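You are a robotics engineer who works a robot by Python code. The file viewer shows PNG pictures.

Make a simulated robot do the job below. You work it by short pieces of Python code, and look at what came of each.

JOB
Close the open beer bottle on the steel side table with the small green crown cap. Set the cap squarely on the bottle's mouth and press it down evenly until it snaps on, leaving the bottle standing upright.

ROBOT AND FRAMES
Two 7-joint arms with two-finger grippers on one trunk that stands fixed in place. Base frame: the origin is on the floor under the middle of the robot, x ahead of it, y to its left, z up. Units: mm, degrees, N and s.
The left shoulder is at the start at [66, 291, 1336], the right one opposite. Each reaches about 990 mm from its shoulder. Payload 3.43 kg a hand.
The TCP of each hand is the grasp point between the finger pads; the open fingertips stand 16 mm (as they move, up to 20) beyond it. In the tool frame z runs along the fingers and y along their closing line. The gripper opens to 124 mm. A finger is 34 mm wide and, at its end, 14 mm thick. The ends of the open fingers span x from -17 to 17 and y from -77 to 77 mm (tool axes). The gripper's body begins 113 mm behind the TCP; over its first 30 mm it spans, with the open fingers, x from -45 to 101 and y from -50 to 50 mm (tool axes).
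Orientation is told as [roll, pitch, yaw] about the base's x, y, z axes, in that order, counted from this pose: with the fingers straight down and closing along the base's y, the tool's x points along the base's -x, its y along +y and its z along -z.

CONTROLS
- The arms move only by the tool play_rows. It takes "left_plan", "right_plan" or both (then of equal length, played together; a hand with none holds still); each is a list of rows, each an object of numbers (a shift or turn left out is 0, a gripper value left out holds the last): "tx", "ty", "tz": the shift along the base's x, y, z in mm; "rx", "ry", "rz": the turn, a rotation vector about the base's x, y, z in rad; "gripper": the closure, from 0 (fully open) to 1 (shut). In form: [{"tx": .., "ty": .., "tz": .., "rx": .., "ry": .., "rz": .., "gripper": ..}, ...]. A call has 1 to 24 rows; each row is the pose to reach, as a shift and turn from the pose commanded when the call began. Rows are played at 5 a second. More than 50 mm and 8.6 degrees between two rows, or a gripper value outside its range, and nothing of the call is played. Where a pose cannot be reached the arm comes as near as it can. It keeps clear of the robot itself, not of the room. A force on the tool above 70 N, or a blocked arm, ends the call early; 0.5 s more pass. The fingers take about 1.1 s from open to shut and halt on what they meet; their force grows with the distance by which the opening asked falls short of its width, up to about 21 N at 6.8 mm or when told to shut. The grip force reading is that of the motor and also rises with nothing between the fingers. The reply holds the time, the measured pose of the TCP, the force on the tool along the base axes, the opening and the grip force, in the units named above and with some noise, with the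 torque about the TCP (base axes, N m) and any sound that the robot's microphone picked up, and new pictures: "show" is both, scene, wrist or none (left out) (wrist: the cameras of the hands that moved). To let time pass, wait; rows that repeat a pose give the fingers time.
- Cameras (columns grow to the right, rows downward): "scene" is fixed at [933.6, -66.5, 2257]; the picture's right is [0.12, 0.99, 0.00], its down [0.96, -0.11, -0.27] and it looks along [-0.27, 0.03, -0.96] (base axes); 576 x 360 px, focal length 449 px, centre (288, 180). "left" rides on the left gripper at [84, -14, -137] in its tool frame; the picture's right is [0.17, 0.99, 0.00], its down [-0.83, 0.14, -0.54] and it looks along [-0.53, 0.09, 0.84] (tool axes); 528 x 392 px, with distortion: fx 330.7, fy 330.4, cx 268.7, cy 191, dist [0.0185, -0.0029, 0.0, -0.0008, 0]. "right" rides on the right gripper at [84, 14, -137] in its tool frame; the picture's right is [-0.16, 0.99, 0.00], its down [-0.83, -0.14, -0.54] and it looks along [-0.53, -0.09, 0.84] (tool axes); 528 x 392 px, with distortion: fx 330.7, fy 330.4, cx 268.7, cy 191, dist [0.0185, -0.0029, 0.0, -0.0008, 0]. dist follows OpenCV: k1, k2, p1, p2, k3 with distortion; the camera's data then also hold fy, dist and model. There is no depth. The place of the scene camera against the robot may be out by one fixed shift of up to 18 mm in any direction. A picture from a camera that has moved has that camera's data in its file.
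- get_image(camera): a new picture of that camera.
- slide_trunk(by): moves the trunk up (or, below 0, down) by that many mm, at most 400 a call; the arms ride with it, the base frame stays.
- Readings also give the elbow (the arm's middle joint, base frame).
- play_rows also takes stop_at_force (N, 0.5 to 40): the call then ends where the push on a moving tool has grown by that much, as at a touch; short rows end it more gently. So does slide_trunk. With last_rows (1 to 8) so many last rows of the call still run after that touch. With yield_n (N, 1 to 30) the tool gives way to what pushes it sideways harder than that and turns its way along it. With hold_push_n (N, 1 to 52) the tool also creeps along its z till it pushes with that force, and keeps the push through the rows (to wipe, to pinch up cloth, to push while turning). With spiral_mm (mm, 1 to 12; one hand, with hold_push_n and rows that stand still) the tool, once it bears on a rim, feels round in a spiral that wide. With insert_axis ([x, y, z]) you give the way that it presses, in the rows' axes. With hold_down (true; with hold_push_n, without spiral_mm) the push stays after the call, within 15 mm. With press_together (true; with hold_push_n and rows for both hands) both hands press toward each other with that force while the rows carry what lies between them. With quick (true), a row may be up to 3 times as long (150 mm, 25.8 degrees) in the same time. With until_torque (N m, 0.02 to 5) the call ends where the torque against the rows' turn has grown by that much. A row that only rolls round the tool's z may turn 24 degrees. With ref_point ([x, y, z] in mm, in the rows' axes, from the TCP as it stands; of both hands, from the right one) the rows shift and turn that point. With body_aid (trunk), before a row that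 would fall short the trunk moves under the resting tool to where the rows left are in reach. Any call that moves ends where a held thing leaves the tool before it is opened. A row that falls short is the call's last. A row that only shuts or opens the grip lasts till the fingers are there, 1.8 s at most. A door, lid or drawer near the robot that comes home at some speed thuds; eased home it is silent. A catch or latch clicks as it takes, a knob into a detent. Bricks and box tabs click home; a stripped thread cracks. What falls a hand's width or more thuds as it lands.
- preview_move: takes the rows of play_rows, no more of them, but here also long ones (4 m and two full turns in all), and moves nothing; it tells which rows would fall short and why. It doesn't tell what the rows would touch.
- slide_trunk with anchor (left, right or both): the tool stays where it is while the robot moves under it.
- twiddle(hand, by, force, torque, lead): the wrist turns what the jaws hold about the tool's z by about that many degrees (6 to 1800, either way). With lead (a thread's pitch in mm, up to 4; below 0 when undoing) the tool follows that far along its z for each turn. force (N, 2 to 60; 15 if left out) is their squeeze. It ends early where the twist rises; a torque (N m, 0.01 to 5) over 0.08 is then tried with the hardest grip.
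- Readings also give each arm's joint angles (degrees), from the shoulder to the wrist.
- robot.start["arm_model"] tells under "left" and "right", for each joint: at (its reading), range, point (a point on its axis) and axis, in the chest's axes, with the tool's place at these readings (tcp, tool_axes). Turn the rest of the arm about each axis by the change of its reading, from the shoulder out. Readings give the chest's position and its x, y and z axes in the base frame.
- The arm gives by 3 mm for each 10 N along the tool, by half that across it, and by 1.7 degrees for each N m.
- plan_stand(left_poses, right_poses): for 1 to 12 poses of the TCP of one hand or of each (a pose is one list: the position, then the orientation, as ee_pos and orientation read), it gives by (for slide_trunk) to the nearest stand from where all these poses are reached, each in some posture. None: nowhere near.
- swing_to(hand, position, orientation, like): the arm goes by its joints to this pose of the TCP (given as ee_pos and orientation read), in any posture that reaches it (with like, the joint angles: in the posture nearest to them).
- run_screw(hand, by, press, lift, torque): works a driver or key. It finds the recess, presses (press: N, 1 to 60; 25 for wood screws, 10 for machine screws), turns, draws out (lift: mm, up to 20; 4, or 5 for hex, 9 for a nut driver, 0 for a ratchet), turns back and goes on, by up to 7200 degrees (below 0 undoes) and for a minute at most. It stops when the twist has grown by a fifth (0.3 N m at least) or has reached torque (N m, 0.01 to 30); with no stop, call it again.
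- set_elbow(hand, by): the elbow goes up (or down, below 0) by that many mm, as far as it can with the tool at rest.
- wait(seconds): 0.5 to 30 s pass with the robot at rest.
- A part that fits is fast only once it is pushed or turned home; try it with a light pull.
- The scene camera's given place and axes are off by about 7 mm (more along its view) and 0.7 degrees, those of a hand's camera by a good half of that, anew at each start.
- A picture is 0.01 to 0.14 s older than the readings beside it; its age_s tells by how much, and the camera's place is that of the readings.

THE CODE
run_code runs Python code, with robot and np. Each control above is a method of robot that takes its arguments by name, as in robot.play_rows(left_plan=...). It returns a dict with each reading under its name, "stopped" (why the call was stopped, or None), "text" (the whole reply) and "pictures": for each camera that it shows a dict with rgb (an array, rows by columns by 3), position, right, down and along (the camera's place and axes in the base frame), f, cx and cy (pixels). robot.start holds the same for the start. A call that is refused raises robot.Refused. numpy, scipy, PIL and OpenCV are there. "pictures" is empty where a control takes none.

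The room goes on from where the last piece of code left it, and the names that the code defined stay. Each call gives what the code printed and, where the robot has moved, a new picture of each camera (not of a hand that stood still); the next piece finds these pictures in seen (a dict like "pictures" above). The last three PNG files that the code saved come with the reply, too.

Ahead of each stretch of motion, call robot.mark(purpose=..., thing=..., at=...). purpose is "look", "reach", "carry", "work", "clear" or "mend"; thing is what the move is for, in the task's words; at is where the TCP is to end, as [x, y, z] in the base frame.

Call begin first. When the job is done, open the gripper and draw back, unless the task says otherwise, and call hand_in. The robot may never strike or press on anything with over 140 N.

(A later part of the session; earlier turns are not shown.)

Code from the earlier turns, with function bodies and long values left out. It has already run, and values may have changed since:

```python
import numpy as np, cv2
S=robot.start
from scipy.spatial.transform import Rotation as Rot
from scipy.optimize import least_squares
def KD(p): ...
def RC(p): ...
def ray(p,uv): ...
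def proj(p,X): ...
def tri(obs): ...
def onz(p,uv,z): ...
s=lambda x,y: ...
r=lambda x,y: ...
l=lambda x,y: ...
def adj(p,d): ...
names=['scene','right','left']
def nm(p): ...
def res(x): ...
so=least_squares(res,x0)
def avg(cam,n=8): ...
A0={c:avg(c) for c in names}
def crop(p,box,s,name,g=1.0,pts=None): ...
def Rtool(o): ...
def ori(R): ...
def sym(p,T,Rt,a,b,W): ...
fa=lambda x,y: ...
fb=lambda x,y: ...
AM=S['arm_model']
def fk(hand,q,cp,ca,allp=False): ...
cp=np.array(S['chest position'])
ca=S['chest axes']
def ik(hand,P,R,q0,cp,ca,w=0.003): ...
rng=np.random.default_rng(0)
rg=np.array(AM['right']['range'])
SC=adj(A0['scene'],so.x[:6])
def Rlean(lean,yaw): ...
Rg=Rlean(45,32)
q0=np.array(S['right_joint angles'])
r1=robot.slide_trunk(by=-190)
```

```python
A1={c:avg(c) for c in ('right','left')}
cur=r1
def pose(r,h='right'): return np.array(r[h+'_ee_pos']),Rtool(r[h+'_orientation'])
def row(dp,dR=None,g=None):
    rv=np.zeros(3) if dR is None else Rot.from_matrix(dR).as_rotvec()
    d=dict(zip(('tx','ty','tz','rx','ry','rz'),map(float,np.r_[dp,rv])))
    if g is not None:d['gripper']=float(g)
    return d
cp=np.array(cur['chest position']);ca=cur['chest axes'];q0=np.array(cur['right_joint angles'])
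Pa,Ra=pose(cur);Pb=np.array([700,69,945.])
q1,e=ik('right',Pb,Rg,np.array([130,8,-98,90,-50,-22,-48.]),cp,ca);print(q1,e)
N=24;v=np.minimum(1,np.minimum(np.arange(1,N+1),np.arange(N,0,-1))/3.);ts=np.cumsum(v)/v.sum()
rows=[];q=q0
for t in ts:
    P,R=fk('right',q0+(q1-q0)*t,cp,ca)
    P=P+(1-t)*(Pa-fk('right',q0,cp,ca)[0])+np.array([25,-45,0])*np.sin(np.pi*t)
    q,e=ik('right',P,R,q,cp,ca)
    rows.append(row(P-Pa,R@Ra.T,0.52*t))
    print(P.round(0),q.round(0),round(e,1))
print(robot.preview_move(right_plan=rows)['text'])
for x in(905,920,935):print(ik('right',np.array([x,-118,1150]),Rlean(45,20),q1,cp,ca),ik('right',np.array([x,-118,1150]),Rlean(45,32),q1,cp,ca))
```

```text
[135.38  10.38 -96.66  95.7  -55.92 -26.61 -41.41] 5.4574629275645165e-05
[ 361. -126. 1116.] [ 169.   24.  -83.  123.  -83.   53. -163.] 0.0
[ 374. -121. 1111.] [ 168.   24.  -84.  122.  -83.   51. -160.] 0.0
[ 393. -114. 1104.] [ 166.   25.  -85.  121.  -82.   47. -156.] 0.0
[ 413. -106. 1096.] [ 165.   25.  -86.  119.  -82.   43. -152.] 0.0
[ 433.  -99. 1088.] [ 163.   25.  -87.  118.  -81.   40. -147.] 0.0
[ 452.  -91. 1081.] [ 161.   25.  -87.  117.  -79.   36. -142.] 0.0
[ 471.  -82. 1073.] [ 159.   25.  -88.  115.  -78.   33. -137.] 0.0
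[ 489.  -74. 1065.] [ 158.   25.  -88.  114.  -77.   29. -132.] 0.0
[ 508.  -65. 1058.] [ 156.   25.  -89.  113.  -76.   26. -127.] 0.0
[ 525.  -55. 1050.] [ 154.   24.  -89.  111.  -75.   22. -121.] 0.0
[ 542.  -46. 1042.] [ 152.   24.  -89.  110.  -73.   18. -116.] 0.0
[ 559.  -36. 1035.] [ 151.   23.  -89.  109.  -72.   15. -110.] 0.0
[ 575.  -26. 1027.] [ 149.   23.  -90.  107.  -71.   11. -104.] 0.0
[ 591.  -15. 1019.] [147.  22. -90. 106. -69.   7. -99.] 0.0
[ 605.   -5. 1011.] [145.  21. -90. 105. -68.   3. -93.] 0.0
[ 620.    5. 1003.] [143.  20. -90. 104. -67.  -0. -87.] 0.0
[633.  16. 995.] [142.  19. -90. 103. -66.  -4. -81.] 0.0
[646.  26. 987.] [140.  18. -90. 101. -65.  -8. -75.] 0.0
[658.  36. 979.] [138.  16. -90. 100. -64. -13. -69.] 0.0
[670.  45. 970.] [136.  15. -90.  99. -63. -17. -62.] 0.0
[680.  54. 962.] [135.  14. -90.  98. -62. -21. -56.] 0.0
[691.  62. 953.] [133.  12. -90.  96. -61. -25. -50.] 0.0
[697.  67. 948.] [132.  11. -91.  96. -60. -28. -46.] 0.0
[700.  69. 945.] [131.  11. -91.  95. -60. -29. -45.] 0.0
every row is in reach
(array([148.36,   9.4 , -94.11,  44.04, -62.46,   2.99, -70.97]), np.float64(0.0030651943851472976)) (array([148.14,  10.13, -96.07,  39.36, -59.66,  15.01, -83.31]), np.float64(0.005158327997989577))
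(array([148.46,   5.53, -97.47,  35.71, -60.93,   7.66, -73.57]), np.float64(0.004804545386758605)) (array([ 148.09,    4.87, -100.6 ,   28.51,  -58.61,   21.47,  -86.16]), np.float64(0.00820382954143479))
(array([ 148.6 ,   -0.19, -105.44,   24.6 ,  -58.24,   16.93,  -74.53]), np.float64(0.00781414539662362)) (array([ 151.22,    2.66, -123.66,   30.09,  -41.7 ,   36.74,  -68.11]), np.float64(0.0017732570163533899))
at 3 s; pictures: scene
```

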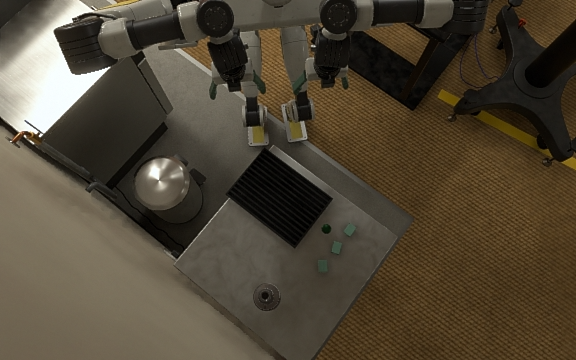

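```python
robot.mark(purpose='reach',thing='small green crown cap',at=Pb.tolist())
cur=robot.play_rows(right_plan=rows);print(cur['text']);r2=cur
A2={c:avg(c) for c in names}
crop(A2['right'],(0,0,528,392),2,'a.png',.7)
crop(A2['left'],(100,230,330,392),4,'b.png',.7)
```

```text
clock: 8.1
left_ee_pos: [370.4, 102.0, 1123.1]
left_orientation: [-0.3, 9.7, 0.1]
left_contact_force: [0.2, -0.5, 0.1]
left_ft_torque: [0.0, 0.01, -0.04]
left_grip_width: 124.0
left_grasp_force: 0.0
left_joint angles: [169.7, 20.2, -86.3, 116.9, -83.4, 55.0, -167.8]
left_elbow: [369.7, 393.1, 1408.4]
right_ee_pos: [701.2, 70.4, 943.2]
right_orientation: [-0.3, 45.1, -148.1]
right_contact_force: [0.0, 0.6, -0.2]
right_ft_torque: [0.02, 0.01, 0.04]
right_grip_width: 59.3
right_grasp_force: 0.0
right_joint angles: [132.4, 10.9, -92.7, 95.6, -58.4, -28.6, -43.5]
right_elbow: [484.0, -332.7, 1189.5]
right joints allow a turn about the tool's z of: [230.0, -150.0]
trunk travel left (down, up): [-299.0, 292.0]
chest position: [87.5, 0.1, 1159.9]
chest axes: [[0.812, 0.0001, -0.5837], [-0.0001, 1.0, 0.0002], [0.5837, -0.0001, 0.812]]
at 8 s; pictures: scene, right, a.png, b.png
```

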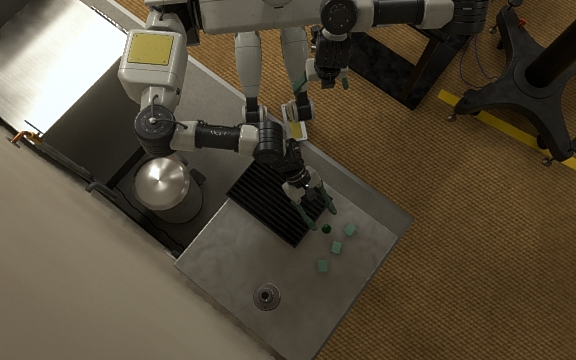

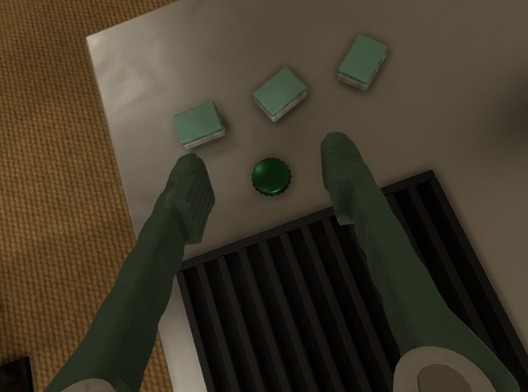

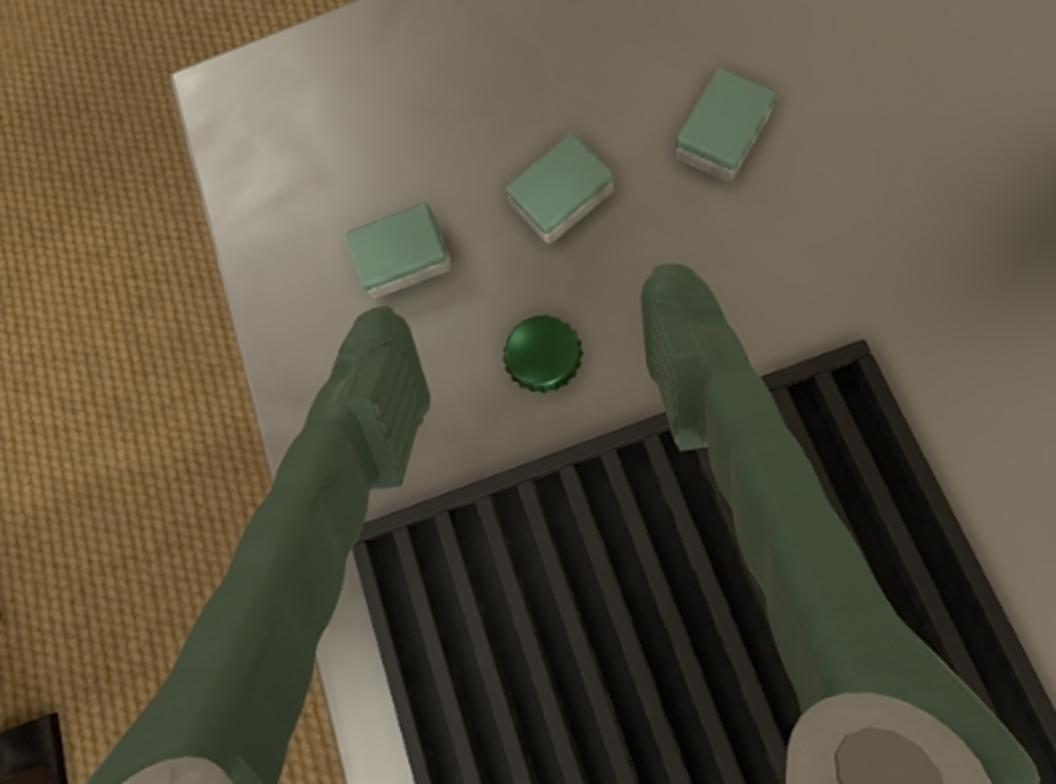

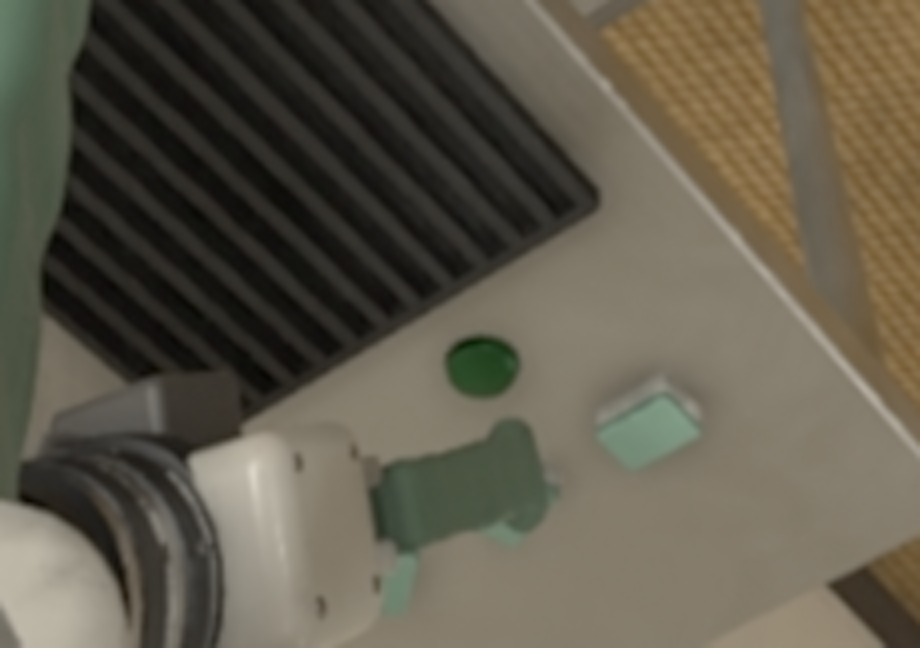

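```python
crop(A2['right'],(160,145,230,255),9,'a.png',.5)
crop(A2['right'],(240,120,385,235),8,'b.png',.5)
crop(A2['left'],(185,305,285,375),11,'c.png',.6)
```

```text
at 8 s; pictures: a.png, b.png, c.png
```

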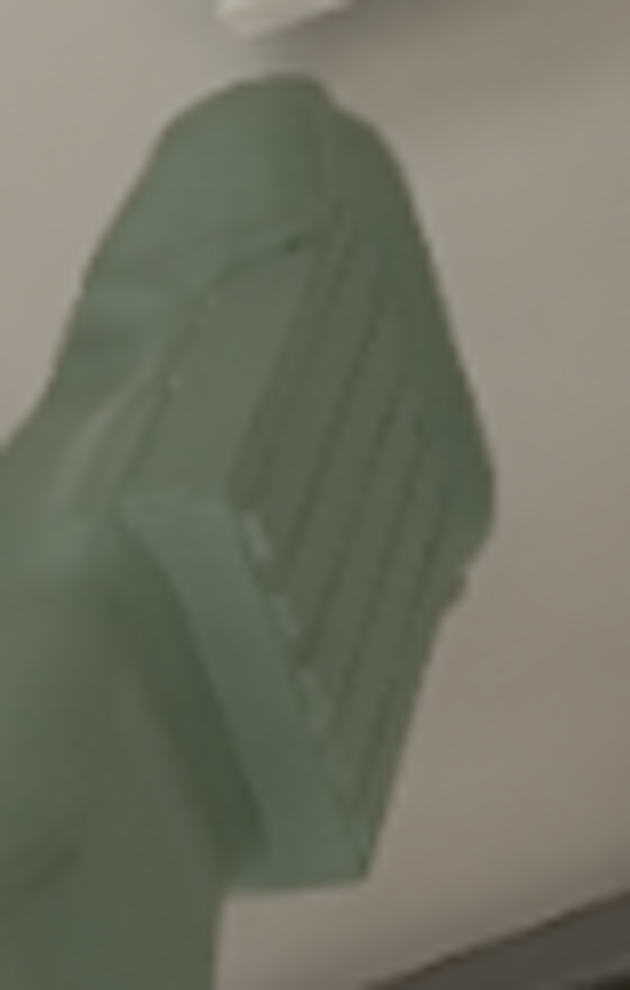

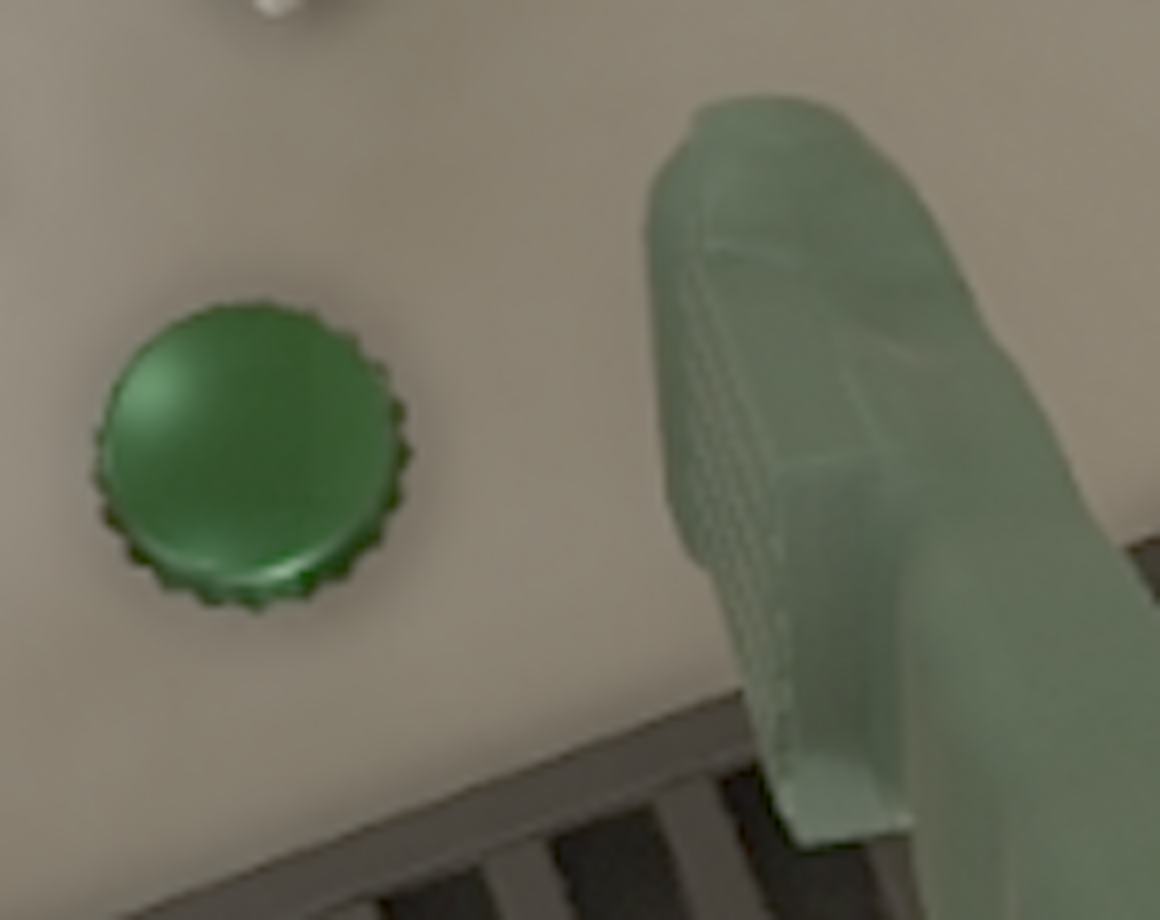

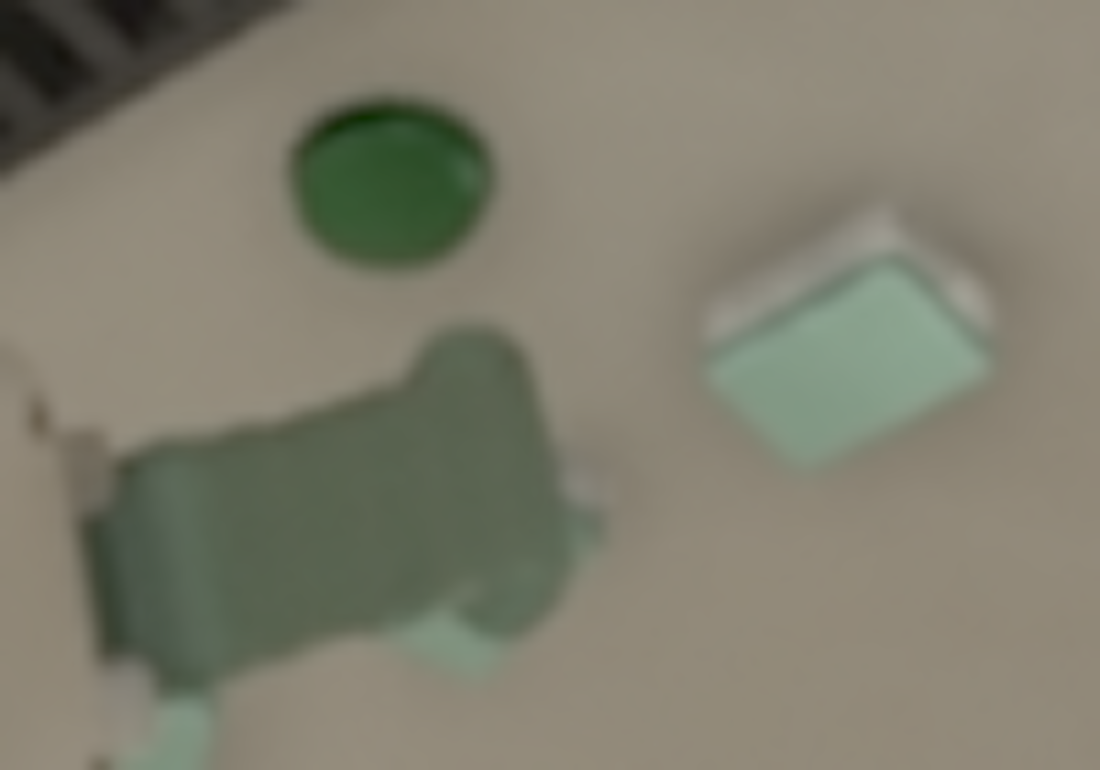

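```python
crop(A1['right'],(230,145,515,350),4,'a.png',.5)
crop(A1['left'],(135,260,350,392),5,'b.png',.5)
crop(A0['right'],(240,85,490,260),5,'c.png',.5)
```

```text
at 8 s; pictures: a.png, b.png, c.png
```

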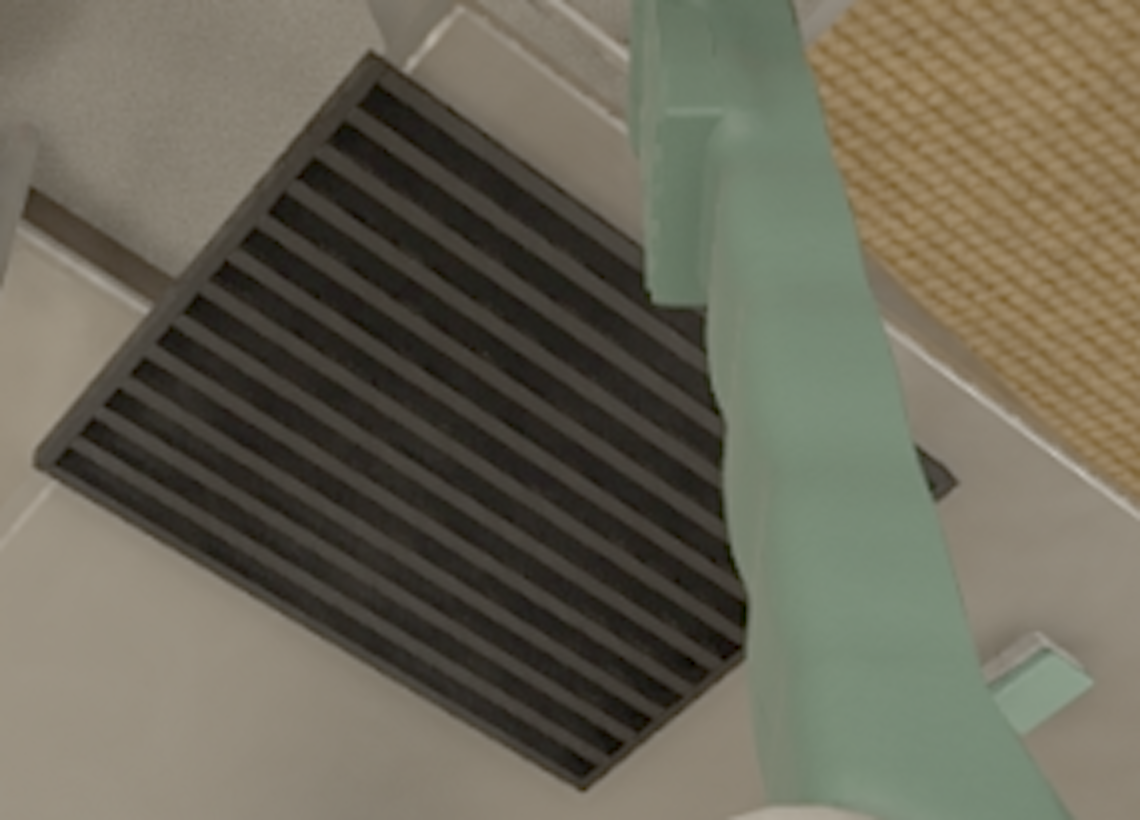

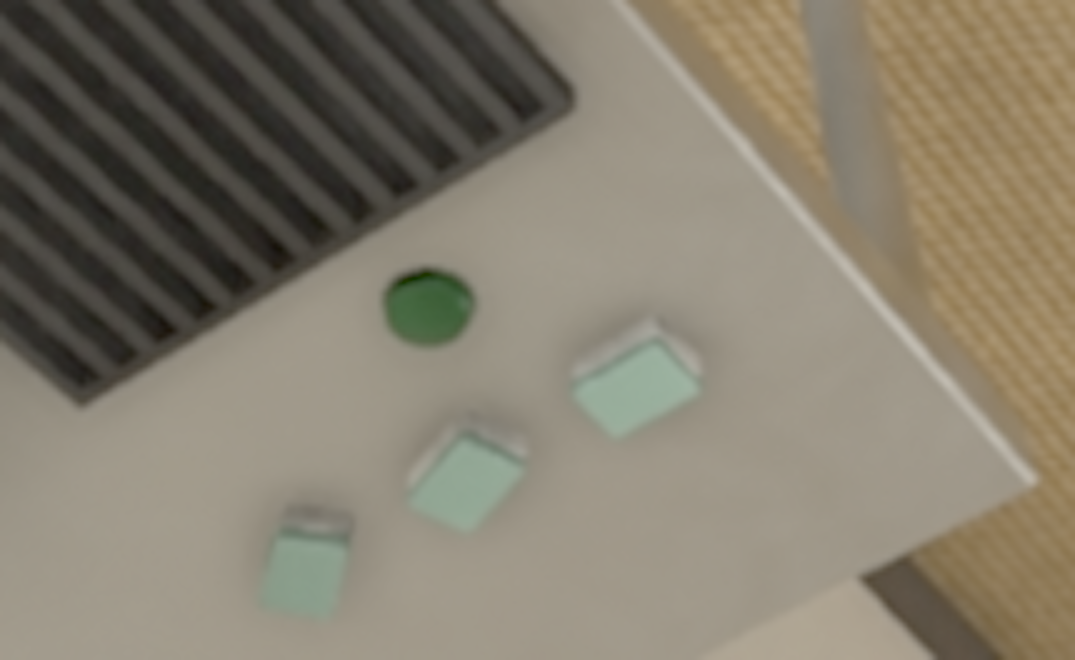

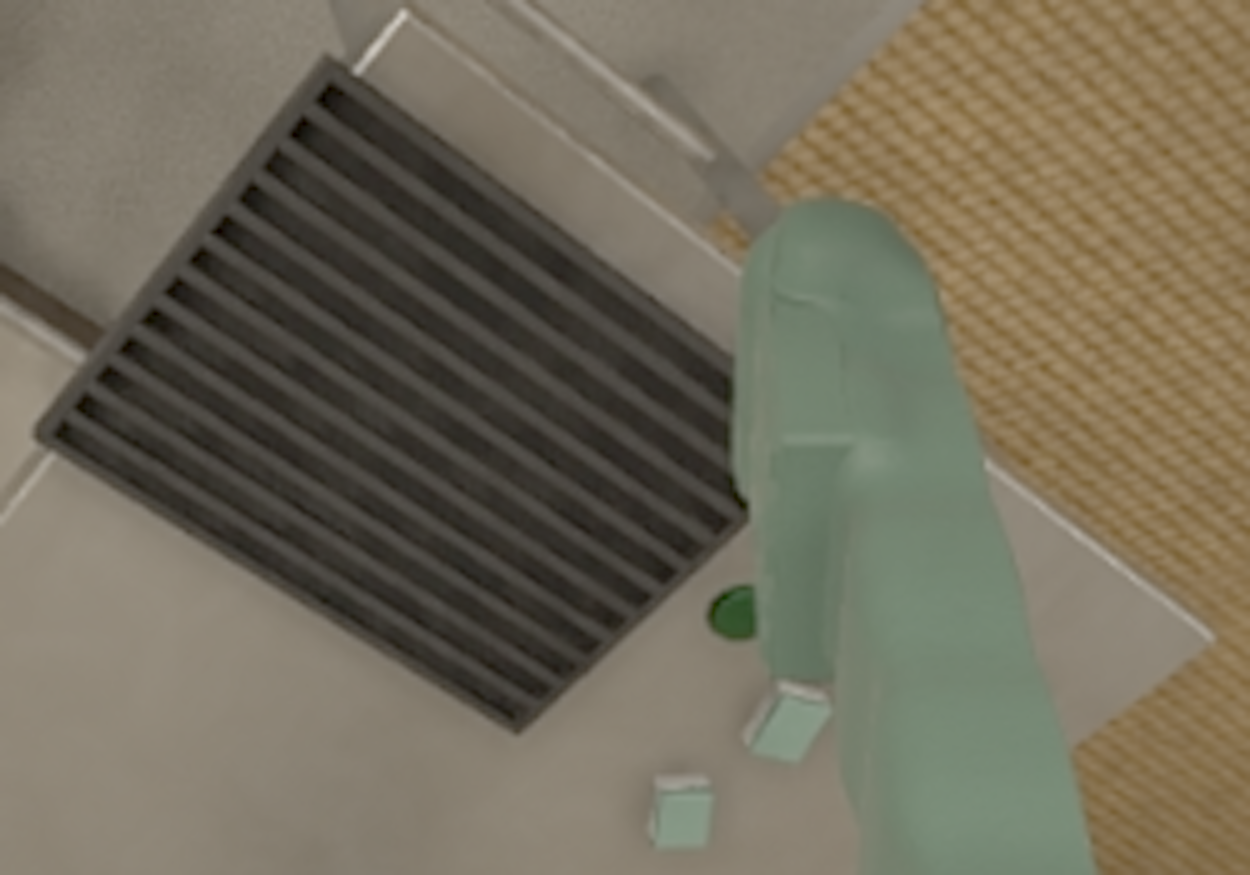

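```python
def adjc(p,d):
    q=dict(p);C=RC(p);U,_,V=np.linalg.svd(C);C=U@V
    q['position']=p['position']+C@d[:3];C=C@Rot.from_rotvec(np.radians(d[3:6])).as_matrix()
    q['right'],q['down'],q['along']=C.T;return q
VW={'s':('scene',A0['scene']),'r0':('right',A0['right']),'l0':('left',A0['left']),'r1':('right',A1['right']),'l1':('left',A1['left']),'r2':('right',A2['right'])}
def cv(x0,y0,sc): return lambda x,y:np.array((x0+x/sc-.5,y0+y/sc-.5))
s=cv(220,200,6);r0=cv(270,180,5);l0=cv(80,180,5);r0b=cv(240,85,5);r1_=cv(230,145,4);l1=cv(135,260,5);r2_=cv(0,0,2)
OB={'cap':{'s':s(638,173),'r0':r0(587,141),'l0':l0(778,146),'l1':l1(428,313),'r2':cv(240,120,8)(250,446)},
'mouth':{'s':s(270,574),'r0':r0(261,970),'l0':l0(143,864)},
'matF':{'s':s(448,291),'r0':r0b(518,737),'l0':l0(546,208),'r1':r1_(582,792),'l1':l1(80,408),'r2':r2_(865,339)},
'matL':{'r1':r1_(959,483),'l1':l1(578,103)},
'matR':{'r1':r1_(33,464),'r0':r0b(33,436)},
'b1':{'s':s(617,396),'r0':r0b(684,819),'l0':l0(694,332),'l1':l1(305,578),'r2':r2_(726,120)},
'b2':{'s':s(700,285),'r0':r0b(791,728),'l0':l0(804,268),'l1':l1(467,484),'r2':r2_(560,185)},
'b3':{'s':s(780,178),'l0':l0(922,204),'l1':l1(637,389),'r2':r2_(396,247)},
'tc1':{'r0':r0b(1217,637),'l1':l1(1038,482),'r2':r2_(172,75)},
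'tc0':{'r0':r0b(405,10),'r1':r1_(461,6),'s':cv(180,0,5)(467,727)},
'tc3':{'r0':r0(352,708),'l0':l0(478,653)}}
def toolcam(p,r,h='right'):
    T,R=pose(r,h);q=dict(p);q['position']=R.T@(p['position']-T)
    for k in('right','down','along'):q[k]=R.T@p[k]
    return q
for p,r_ in((A0['right'],S),(A1['right'],r1),(A2['right'],r2)):
    q=toolcam(p,r_);print(q['position'],RC(q).T.ravel()*100)
TC=toolcam(A0['right'],S)
ga=cv(160,145,9);gb=cv(240,120,8)
FP=[(fa(425,490),fb(250,463)),(fa(600,865),fb(232,845)),(fa(458,225),fb(240,228)),(ga(228,503),gb(778,466)),(ga(365,880),gb(800,845)),(ga(322,232),gb(706,245))]
def symm(c,a,b):
    o,d1=ray(c,a);_,d2=ray(c,b);M=np.array([1,-1,1]);o2=o*M;d2=d2*M
    t=np.linalg.lstsq(np.c_[d1,-d2],o2-o,rcond=None)[0];n=np.cross(d1,d2);n/=np.linalg.norm(n)
    return (o+t[0]*d1+o2+t[1]*d2)/2,(o2-o)@n
def BA(usef=True):
    keys=list(OB);vs=list(VW);nv=len(vs)
    def unpack(x):
        M=dict(zip(names,x[:18].reshape(3,6)));E=dict(zip(vs,x[18:18+6*nv].reshape(nv,6)));X=dict(zip(keys,x[18+6*nv:].reshape(-1,3)));return M,E,X
    def res(x):
        M,E,X=unpack(x);C={v:adjc(VW[v][1],M[VW[v][0]]+E[v]) for v in vs};o=[]
        for k in keys:
            for v,uv in OB[k].items():o+=list((proj(C[v],X[k])[0]-uv)/.4)
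        o+=list(M['scene']/np.r_[[9]*3,[.45]*3])
        for h in names[1:]:o+=list(M[h]/np.r_[[2.5]*3,[.3]*3])
        for v in vs:o+=list(E[v]/np.r_[[.5]*3,[.06]*3])
        o+=[(X['cap'][2]-6.5-X[k][2])/1.5 for k in('tc0','tc1','tc3')]+[(X['b1'][2]-X['b2'][2])/.3,(X['b3'][2]-X['b2'][2])/.3]
        if usef:
            c=adjc(TC,M['right']);sy=[symm(c,a,b) for a,b in FP]
            o+=[z[1]/.25 for z in sy]+[(sy[0][0][0]+sy[1][0][0])/4,(sy[3][0][0]+sy[4][0][0])/4]
        return o
    x0=np.r_[np.zeros(18+6*nv),np.concatenate([tri([(VW[v][1],uv) for v,uv in OB[k].items()])[0] for k in keys])]
    so=least_squares(res,x0);M,E,X=unpack(so.x);sd=unpack(np.sqrt(np.diag(np.linalg.inv(so.jac.T@so.jac))))
    print('cost',so.cost)
    for n in names:print(n,M[n],sd[0][n])
    for k in keys:print(k,X[k],sd[2][k])
    c=adjc(TC,M['right']);print(c['position'])
    for a,b in FP:print(symm(c,a,b))
    return M,E,X
BA(False);M,E,X=BA(True)
```

```text
[  84.8   12.  -138.8] [-16.68  98.6    0.03 -82.99 -14.02 -53.99 -53.23  -9.03  84.17]
[  85.73   13.18 -137.16] [-16.48  98.63   0.13 -83.03 -13.8  -54.   -53.25  -9.    84.17]
[  82.14   14.6  -140.64] [-16.57  98.61   0.15 -83.08 -13.87 -53.89 -53.13  -9.06  84.24]
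cost 23.38562207832967
scene [ 3.31 10.29  3.16 -0.08  0.3   0.38] [5.3  6.78 5.74 0.27 0.22 0.25]
right [ 1.68 -0.7  -3.68  0.33  0.21 -0.14] [1.27 1.43 1.91 0.15 0.13 0.18]
left [-2.56  1.75  3.24 -0.07  0.2  -0.1 ] [1.78 1.65 1.83 0.15 0.14 0.18]
cap [723.7   87.41 856.08] [1.33 1.01 2.39]
mouth [ 909.66 -114.32 1117.1 ] [2.28 1.28 2.26]
matF [773.79 -18.78 861.37] [1.41 0.82 2.4 ]
matL [631.22 123.02 861.64] [2.15 1.32 3.33]
matR [ 574.86 -215.24  860.57] [4.82 1.73 7.7 ]
b1 [835.95  59.52 865.48] [1.66 1.07 2.38]
b2 [786.42 108.61 865.43] [1.52 1.12 2.36]
b3 [737.36 158.3  865.41] [1.43 1.22 2.36]
tc1 [776.08 307.28 850.58] [1.83 1.76 2.47]
tc0 [424.67 -43.35 849.53] [0.99 0.91 2.74]
tc3 [1125.27  -42.99  850.5 ] [3.72 1.85 2.79]
[  87.06   14.09 -141.52]
(array([ 22.19, -49.95, -37.06]), np.float64(0.17299691453960192))
(array([  0.96, -49.68, -37.78]), np.float64(0.25994885147199603))
(array([ 21.94, -57.16, -12.75]), np.float64(0.7744031051837437))
(array([ 22.37, -29.06, -35.93]), np.float64(-0.4664628443216877))
(array([  1.1 , -28.81, -36.73]), np.float64(0.3370275064783844))
(array([ 22.68, -29.28, -12.69]), np.float64(-0.2225588718766394))
cost 34.942651747620296
scene [ 4.79  9.75  7.35 -0.14  0.23  0.42] [5.16 6.77 5.54 0.27 0.21 0.22]
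right [ 4.1  -0.47 -2.28  0.29  0.01 -0.26] [0.41 1.4  1.86 0.14 0.09 0.06]
left [-3.31  2.01  4.44 -0.02  0.17 -0.17] [1.75 1.62 1.78 0.15 0.14 0.14]
cap [724.01  86.5  855.15] [1.23 0.88 2.37]
mouth [ 909.11 -114.   1116.82] [2.27 0.9  2.25]
matF [773.97 -19.22 860.76] [1.4  0.67 2.4 ]
matL [631.14 122.1  861.08] [2.14 1.25 3.33]
matR [ 576.   -215.28  859.88] [4.76 1.75 7.66]
b1 [835.96  58.87 864.5 ] [1.62 0.83 2.35]
b2 [786.55 107.78 864.44] [1.42 0.95 2.34]
b3 [737.53 157.32 864.39] [1.26 1.1  2.33]
tc1 [775.69 306.06 849.91] [1.47 1.65 2.45]
tc0 [425.67 -43.53 848.67] [0.92 0.73 2.72]
tc3 [1125.43  -43.41  849.52] [3.7  1.35 2.76]
[  85.72   16.31 -140.46]
(array([ 13.29, -55.82, -23.84]), np.float64(-0.032364669808480635))
(array([-10.51, -55.56, -24.54]), np.float64(0.013674495784164516))
(array([ 13.54, -63.4 ,   2.27]), np.float64(0.6430451199593845))
(array([ 13.28, -32.57, -22.25]), np.float64(-0.6527836504531203))
(array([-10.6 , -32.3 , -23.08]), np.float64(0.2178855901316525))
(array([ 14.08, -32.61,   2.88]), np.float64(-0.3573912621229983))
at 8 s; pictures: none, as the robot has not moved
```

```python
g=robot.get_image(camera='right');print(g.keys(),g['text'])
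for i in range(4):
    p=robot.get_image(camera='right')['pictures']['right'];print(p['position'],p['along']*100)
TC['position']=np.array([84.,14,-137])
Cn=np.mean([RC(toolcam(p,r_)) for p,r_ in((A0['right'],S),(A1['right'],r1),(A2['right'],r2))],0);U,_,V=np.linalg.svd(Cn);Cn=U@V
TC['right'],TC['down'],TC['along']=Cn.T
def tcp_of(p):
    R=RC(p)@Cn.T;U,_,V=np.linalg.svd(R);R=U@V;return p['position']-R@TC['position'],R
for p in(A0,A1,A2):T,R=tcp_of(p['right']);print(T,ori(R))
M,E,X=BA(True)
c=adjc(TC,M['right'])
# outline of the pads on their plane
for y,pts in((-32,[ga(*z) for z in((335,105),(370,125),(400,180),(460,350),(492,470),(495,510),(485,545),(465,568),(445,620))]),(32,[gb(*z) for z in((690,135),(655,180),(645,230),(660,420),(668,505),(690,555),(708,572))])):
    for uv in pts:
        o,d=ray(c,uv);print(o+d*(y-o[1])/d[1])
T2,R2=tcp_of(A2['right']);cl=adjc(A2['left'],M['left']);h=cv(185,305,11)
print('side view')
for z in((410,380),(435,338),(475,322),(515,340),(535,380),(570,520),(555,600),(510,638),(470,620)):
    o,d=ray(cl,h(*z));o=R2.T@(o-T2);d=R2.T@d;print([ (o+d*(y-o[1])/d[1]) for y in(-32,-39)])
```

```text
dict_keys(['stopped', 'text', 'taken', 'pictures']) taken
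[ 674.    35.4 1100.6] [ 13.77  19.76 -97.06]
[ 674.    35.4 1100.6] [ 13.77  19.76 -97.06]
[ 674.    35.4 1100.6] [ 13.77  19.76 -97.06]
[ 674.    35.4 1100.6] [ 13.77  19.76 -97.06]
[ 330.75 -129.5  1339.43] [ 0.04 -0.03 -0.06]
[ 352.28 -128.88 1119.12] [0.19 7.98 0.06]
[698.32  67.92 944.48] [  -0.32   45.15 -148.1 ]
cost 31.650302775561435
scene [ 3.78 10.16  3.93 -0.09  0.28  0.33] [5.17 6.77 5.55 0.27 0.21 0.22]
right [ 1.59 -0.38 -3.29  0.34  0.22 -0.21] [0.4  1.41 1.87 0.14 0.09 0.06]
left [-2.68  1.69  3.45 -0.05  0.21 -0.14] [1.75 1.62 1.78 0.15 0.14 0.14]
cap [723.5   87.46 855.83] [1.24 0.88 2.37]
mouth [ 909.57 -113.93 1116.87] [2.27 0.9  2.25]
matF [773.69 -18.63 861.11] [1.4  0.67 2.4 ]
matL [631.14 123.03 861.24] [2.13 1.25 3.32]
matR [ 575.23 -215.28  860.24] [4.78 1.72 7.7 ]
b1 [835.77  59.71 865.19] [1.62 0.83 2.36]
b2 [786.18 108.73 865.15] [1.43 0.95 2.34]
b3 [737.08 158.34 865.13] [1.27 1.1  2.34]
tc1 [775.6  307.28 850.31] [1.48 1.66 2.46]
tc0 [424.78 -43.57 849.32] [0.92 0.74 2.73]
tc3 [1124.93  -42.52  850.26] [3.7  1.34 2.77]
[  85.8    15.92 -139.57]
(array([ 12.48, -56.52, -21.33]), np.float64(-0.08335723573301158))
(array([-11.91, -56.42, -21.67]), np.float64(0.021661396971514424))
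(array([ 12.36, -64.55,   5.91]), np.float64(0.5550114878591175))
(array([ 12.72, -32.86, -20.12]), np.float64(-0.6899118110331419))
(array([-11.71, -32.71, -20.54]), np.float64(0.2237862417652245))
(array([ 13.24, -33.05,   5.88]), np.float64(-0.4146587402561813))
[ 17.93 -32.    11.54]
[ 14.   -32.    16.76]
[  8.98 -32.    19.31]
[ -4.17 -32.    21.08]
[-12.77 -32.    20.23]
[-14.61 -32.    18.34]
[-14.42 -32.    14.14]
[-12.49 -32.     8.93]
[-11.62 -32.     2.41]
[23.   32.    0.82]
[10.37 32.   22.73]
[ 1.96 32.   32.78]
[-14.36  32.    33.96]
[-21.59  32.    33.49]
[-17.73  32.    20.18]
[-12.25  32.     9.36]
side view
[array([-10.91, -32.  ,   7.82]), array([-10.22, -39.  ,  -9.19])]
[array([-15.11, -32.  ,  18.57]), array([-14.27, -39.  ,   1.17])]
[array([-16.11, -32.  ,  33.02]), array([-15.23, -39.  ,  15.09])]
[array([-13.01, -32.  ,  45.58]), array([-12.24, -39.  ,  27.18])]
[array([ -7.65, -32.  ,  49.5 ]), array([ -7.08, -39.  ,  30.95])]
[array([  9.93, -32.  ,  50.63]), array([  9.85, -39.  ,  32.04])]
[array([ 18.23, -32.  ,  39.12]), array([ 17.84, -39.  ,  20.96])]
[array([ 20.34, -32.  ,  21.62]), array([ 19.88, -39.  ,   4.1 ])]
[array([ 16.81, -32.  ,  10.42]), array([ 16.48, -39.  ,  -6.68])]
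at 8 s; pictures: none, as the robot has not moved
```

```python
fw=np.array([np.cos(np.radians(32)),np.sin(np.radians(32)),0]);lf=np.cross([0,0,1],fw)
cap2=onz(adjc(A2['right'],M['right']),OB['cap']['r2'],X['cap'][2]);rel=cap2-T2;print(rel)
d=rel-3*fw;d[2]=-52
dR=Rg@R2.T
cmdP=np.array([699.8,69.1,944.3])+d
robot.mark(purpose='reach',thing='small green crown cap',at=[cmdP[0],cmdP[1],874])
rv=Rot.from_matrix(dR).as_rotvec()
cur=robot.play_rows(right_plan=[row(d*t,Rot.from_rotvec(rv*t).as_matrix(),.52+.11*t) for t in(.15,.4,.7,.9,1)]);print(cur['text']);r3=cur
A3={c:avg(c) for c in names}
T3,R3=tcp_of(A3['right']);print(T3,ori(R3),cmdP)
crop(A3['right'],(170,120,370,270),6,'a.png',.55)
crop(A3['left'],(165,275,285,375),9,'b.png',.6)
```

```text
[ 25.25  19.75 -88.66]
clock: 9.4
left_ee_pos: [370.2, 102.2, 1123.1]
left_orientation: [-0.3, 9.8, 0.1]
left_contact_force: [-0.4, 1.1, 0.7]
left_ft_torque: [0.01, -0.03, 0.01]
left_grip_width: 124.0
left_grasp_force: 0.0
left_joint angles: [169.6, 20.2, -86.3, 117.0, -83.3, 54.8, -167.7]
left_elbow: [370.0, 395.2, 1406.7]
right_ee_pos: [723.4, 88.5, 895.7]
right_orientation: [-0.1, 44.9, -147.9]
right_contact_force: [-0.4, 0.4, -0.6]
right_ft_torque: [-0.01, 0.0, 0.02]
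right_grip_width: 47.4
right_grasp_force: 0.1
right_joint angles: [128.3, 7.7, -96.6, 88.0, -51.1, -29.3, -49.9]
right_elbow: [486.9, -311.3, 1164.7]
right joints allow a turn about the tool's z of: [350.0, -120.0]
trunk travel left (down, up): [-299.0, 292.0]
chest position: [85.4, 0.1, 1161.0]
chest axes: [[0.8125, -0.0001, -0.583], [0.0, 1.0, -0.0001], [0.583, 0.0001, 0.8125]]
[722.96  86.96 893.79] [  -0.11   44.91 -147.92] [722.51  87.26 892.3 ]
at 9 s; pictures: scene, right, a.png, b.png
```

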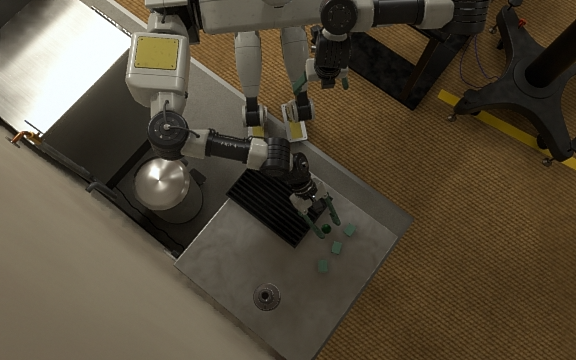

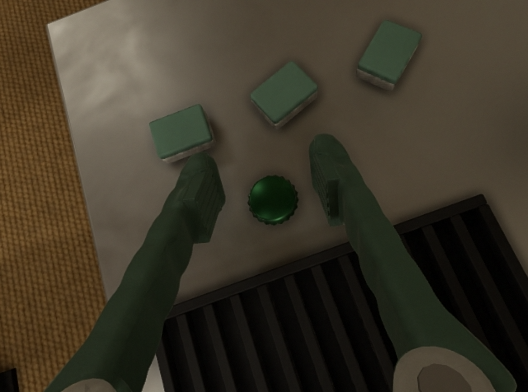

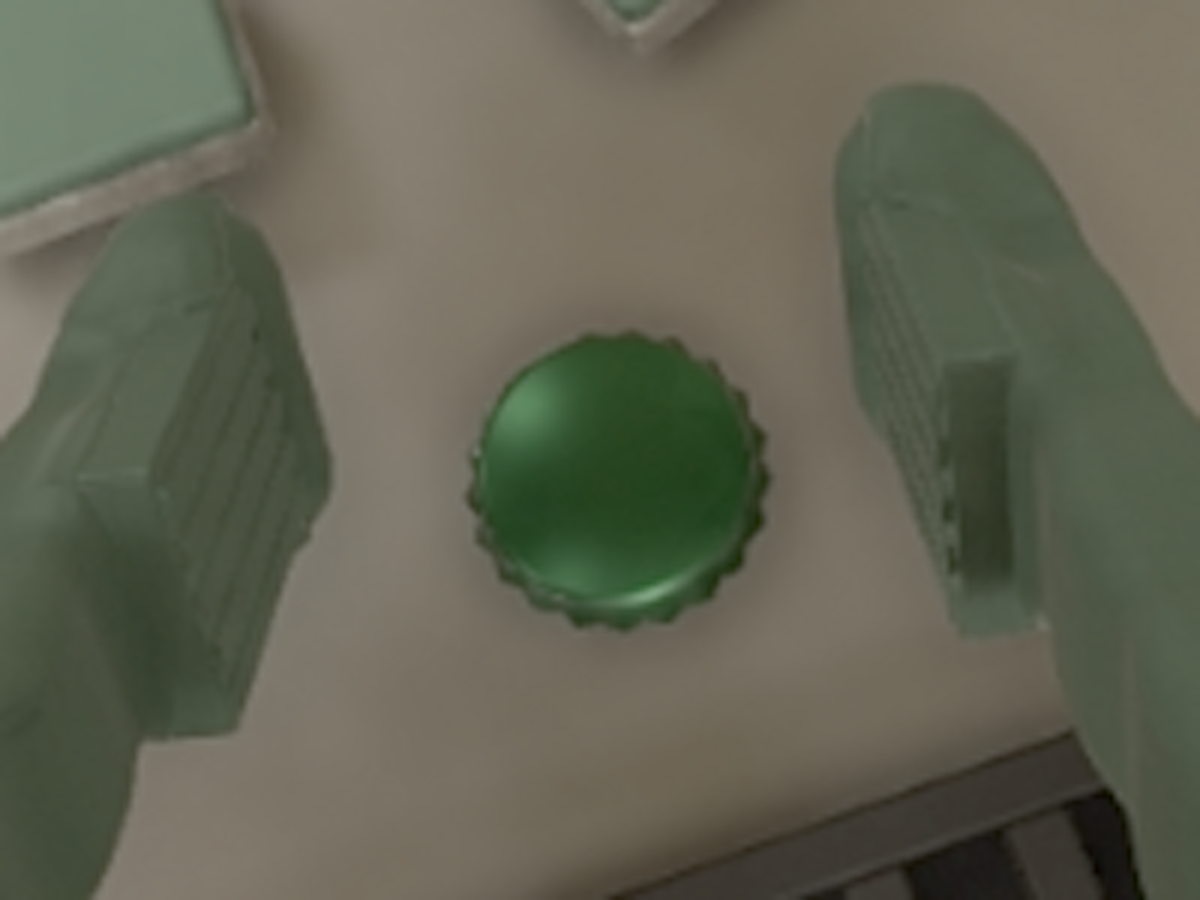

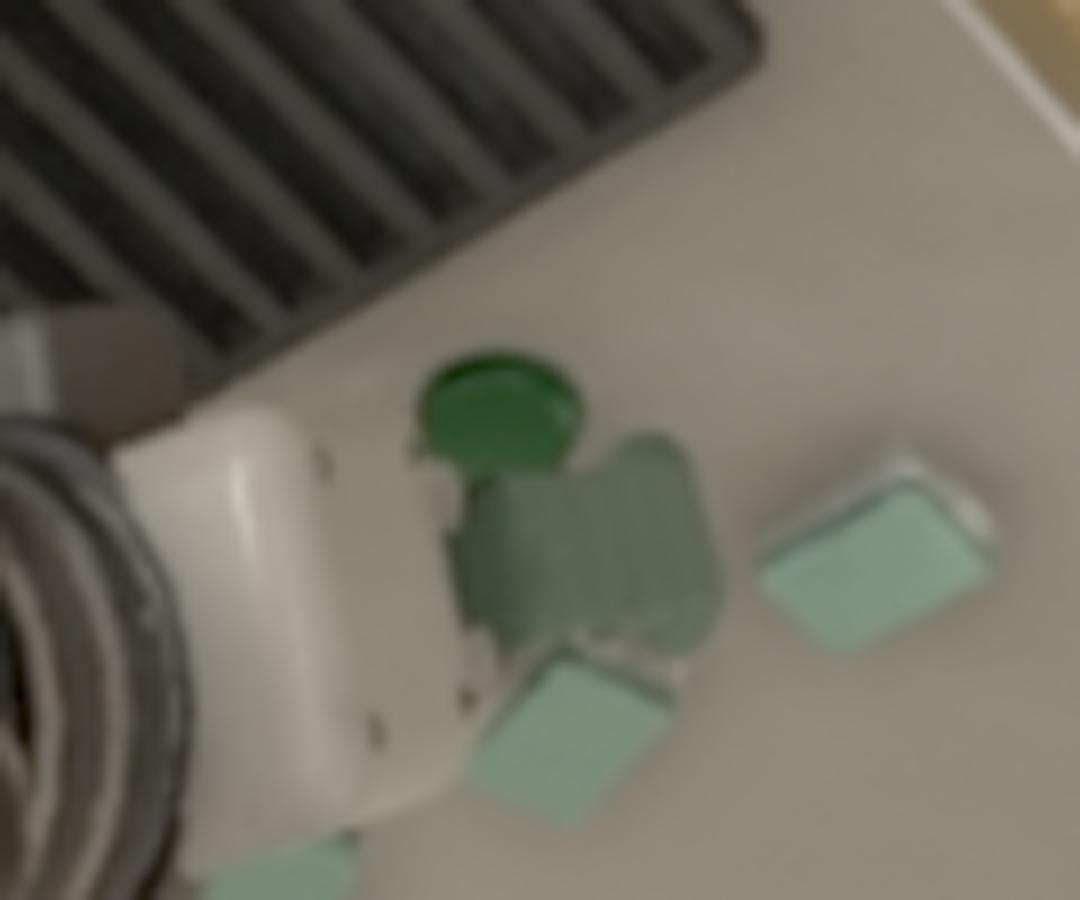

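```python
k3=cv(170,120,6)
def rel_at(uv,R,dz,c=None):
    c=adjc(TC,M['right']);o,d=ray(c,uv);o=R@o;d=R@d;return o+d*(dz-o[2])/d[2]
for zc in(853,856,859):
    a=rel_at(k3(614,472),R3,zc-894.3);b=rel_at(k3(619,480),R3,zc-6-894.3)
    w=np.linalg.norm(rel_at(k3(466,490),R3,zc-6-894.3)-rel_at(k3(772,476),R3,zc-6-894.3))
    print(zc,a@fw,a@lf,b@fw,b@lf,w)
c=adjc(TC,M['right'])
for a,b in(((150,482),(947,362)),((236,730),(963,636)),((222,297),(882,203)),((322,505),(868,422))):
    print(symm(c,k3(*a),k3(*b)))
for uv in((k3(700,860)),(k3(1000,760)),(170,315)):
    a=rel_at(uv,R3,861-894.3);print('mat',a@fw,a@lf)
a=rel_at(k3(255,120),R3,865-894.3);print('tile',a@fw,a@lf)
```

```text
853 3.5213113923915342 0.44382154721114664 3.819640109250458 0.5105729446210909 32.77591483185211
856 2.9047082749877657 0.1943928960780676 3.2166060598219284 0.267415996767779 32.300196240095104
859 2.2881051575840043 -0.0550357550550074 2.613572010393392 0.024259048914462844 31.824477648338096
(array([ 11.71, -29.03, -19.11]), np.float64(-0.7079873762327035))
(array([-11.57, -28.45, -20.43]), np.float64(-0.14726100256273383))
(array([ 12.34, -27.6 ,   6.64]), np.float64(0.16041724185594336))
(array([-10.27, -24.75,   8.54]), np.float64(-0.7736326700458415))
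mat -36.49992267855291 -4.088848671444372
mat -30.508391326398428 -33.343327990231366
mat -57.85776546151765 65.47518113168934
tile 42.91415491182753 32.21324501532081
at 9 s; pictures: none, as the robot has not moved
```

```python
robot.mark(purpose='reach',thing='small green crown cap',at=[723,88,874])
cur=robot.play_rows(right_plan=[row(.4*fw+[0,0,-z]) for z in(5,10,14,16,17.5,18.5,19.5,20.5,21.5,22.5,23.5,24.5,25.5,26.5)],stop_at_force=2.5);print(cur['text']);r4=cur
A4={c:avg(c) for c in names}
T4,R4=tcp_of(A4['right']);print(T4,ori(R4))
crop(A4['right'],(170,120,370,270),6,'a.png',.55)
crop(A4['left'],(165,275,285,375),9,'b.png',.6)
```

```text
clock: 11.8
left_ee_pos: [370.2, 102.1, 1123.1]
left_orientation: [-0.3, 9.8, 0.1]
left_contact_force: [0.0, -0.1, -0.5]
left_ft_torque: [0.01, 0.02, 0.0]
left_grip_width: 124.0
left_grasp_force: 0.1
left_joint angles: [169.6, 20.2, -86.3, 117.0, -83.3, 54.8, -167.7]
left_elbow: [370.0, 395.2, 1406.7]
right_ee_pos: [723.5, 87.6, 873.2]
right_orientation: [-0.1, 45.0, -147.8]
right_contact_force: [-0.3, 0.2, -0.3]
right_ft_torque: [-0.01, 0.0, 0.03]
right_grip_width: 47.4
right_grasp_force: 0.0
right_joint angles: [126.3, 7.7, -97.8, 87.4, -48.7, -30.5, -51.6]
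right_elbow: [488.3, -310.8, 1150.6]
right joints allow a turn about the tool's z of: [350.0, -110.0]
trunk travel left (down, up): [-299.0, 292.0]
chest position: [85.4, 0.0, 1160.9]
chest axes: [[0.8125, 0.0, -0.583], [0.0, 1.0, 0.0], [0.583, 0.0, 0.8125]]
stopped in row 10 (right hand): the force on the tool changed by as much as was asked; the commanded pose now lies on the row's line, as far along as the tool got
[722.44  86.38 872.35] [  -0.1    45.   -147.87]
at 12 s; pictures: scene, right, a.png, b.png
```

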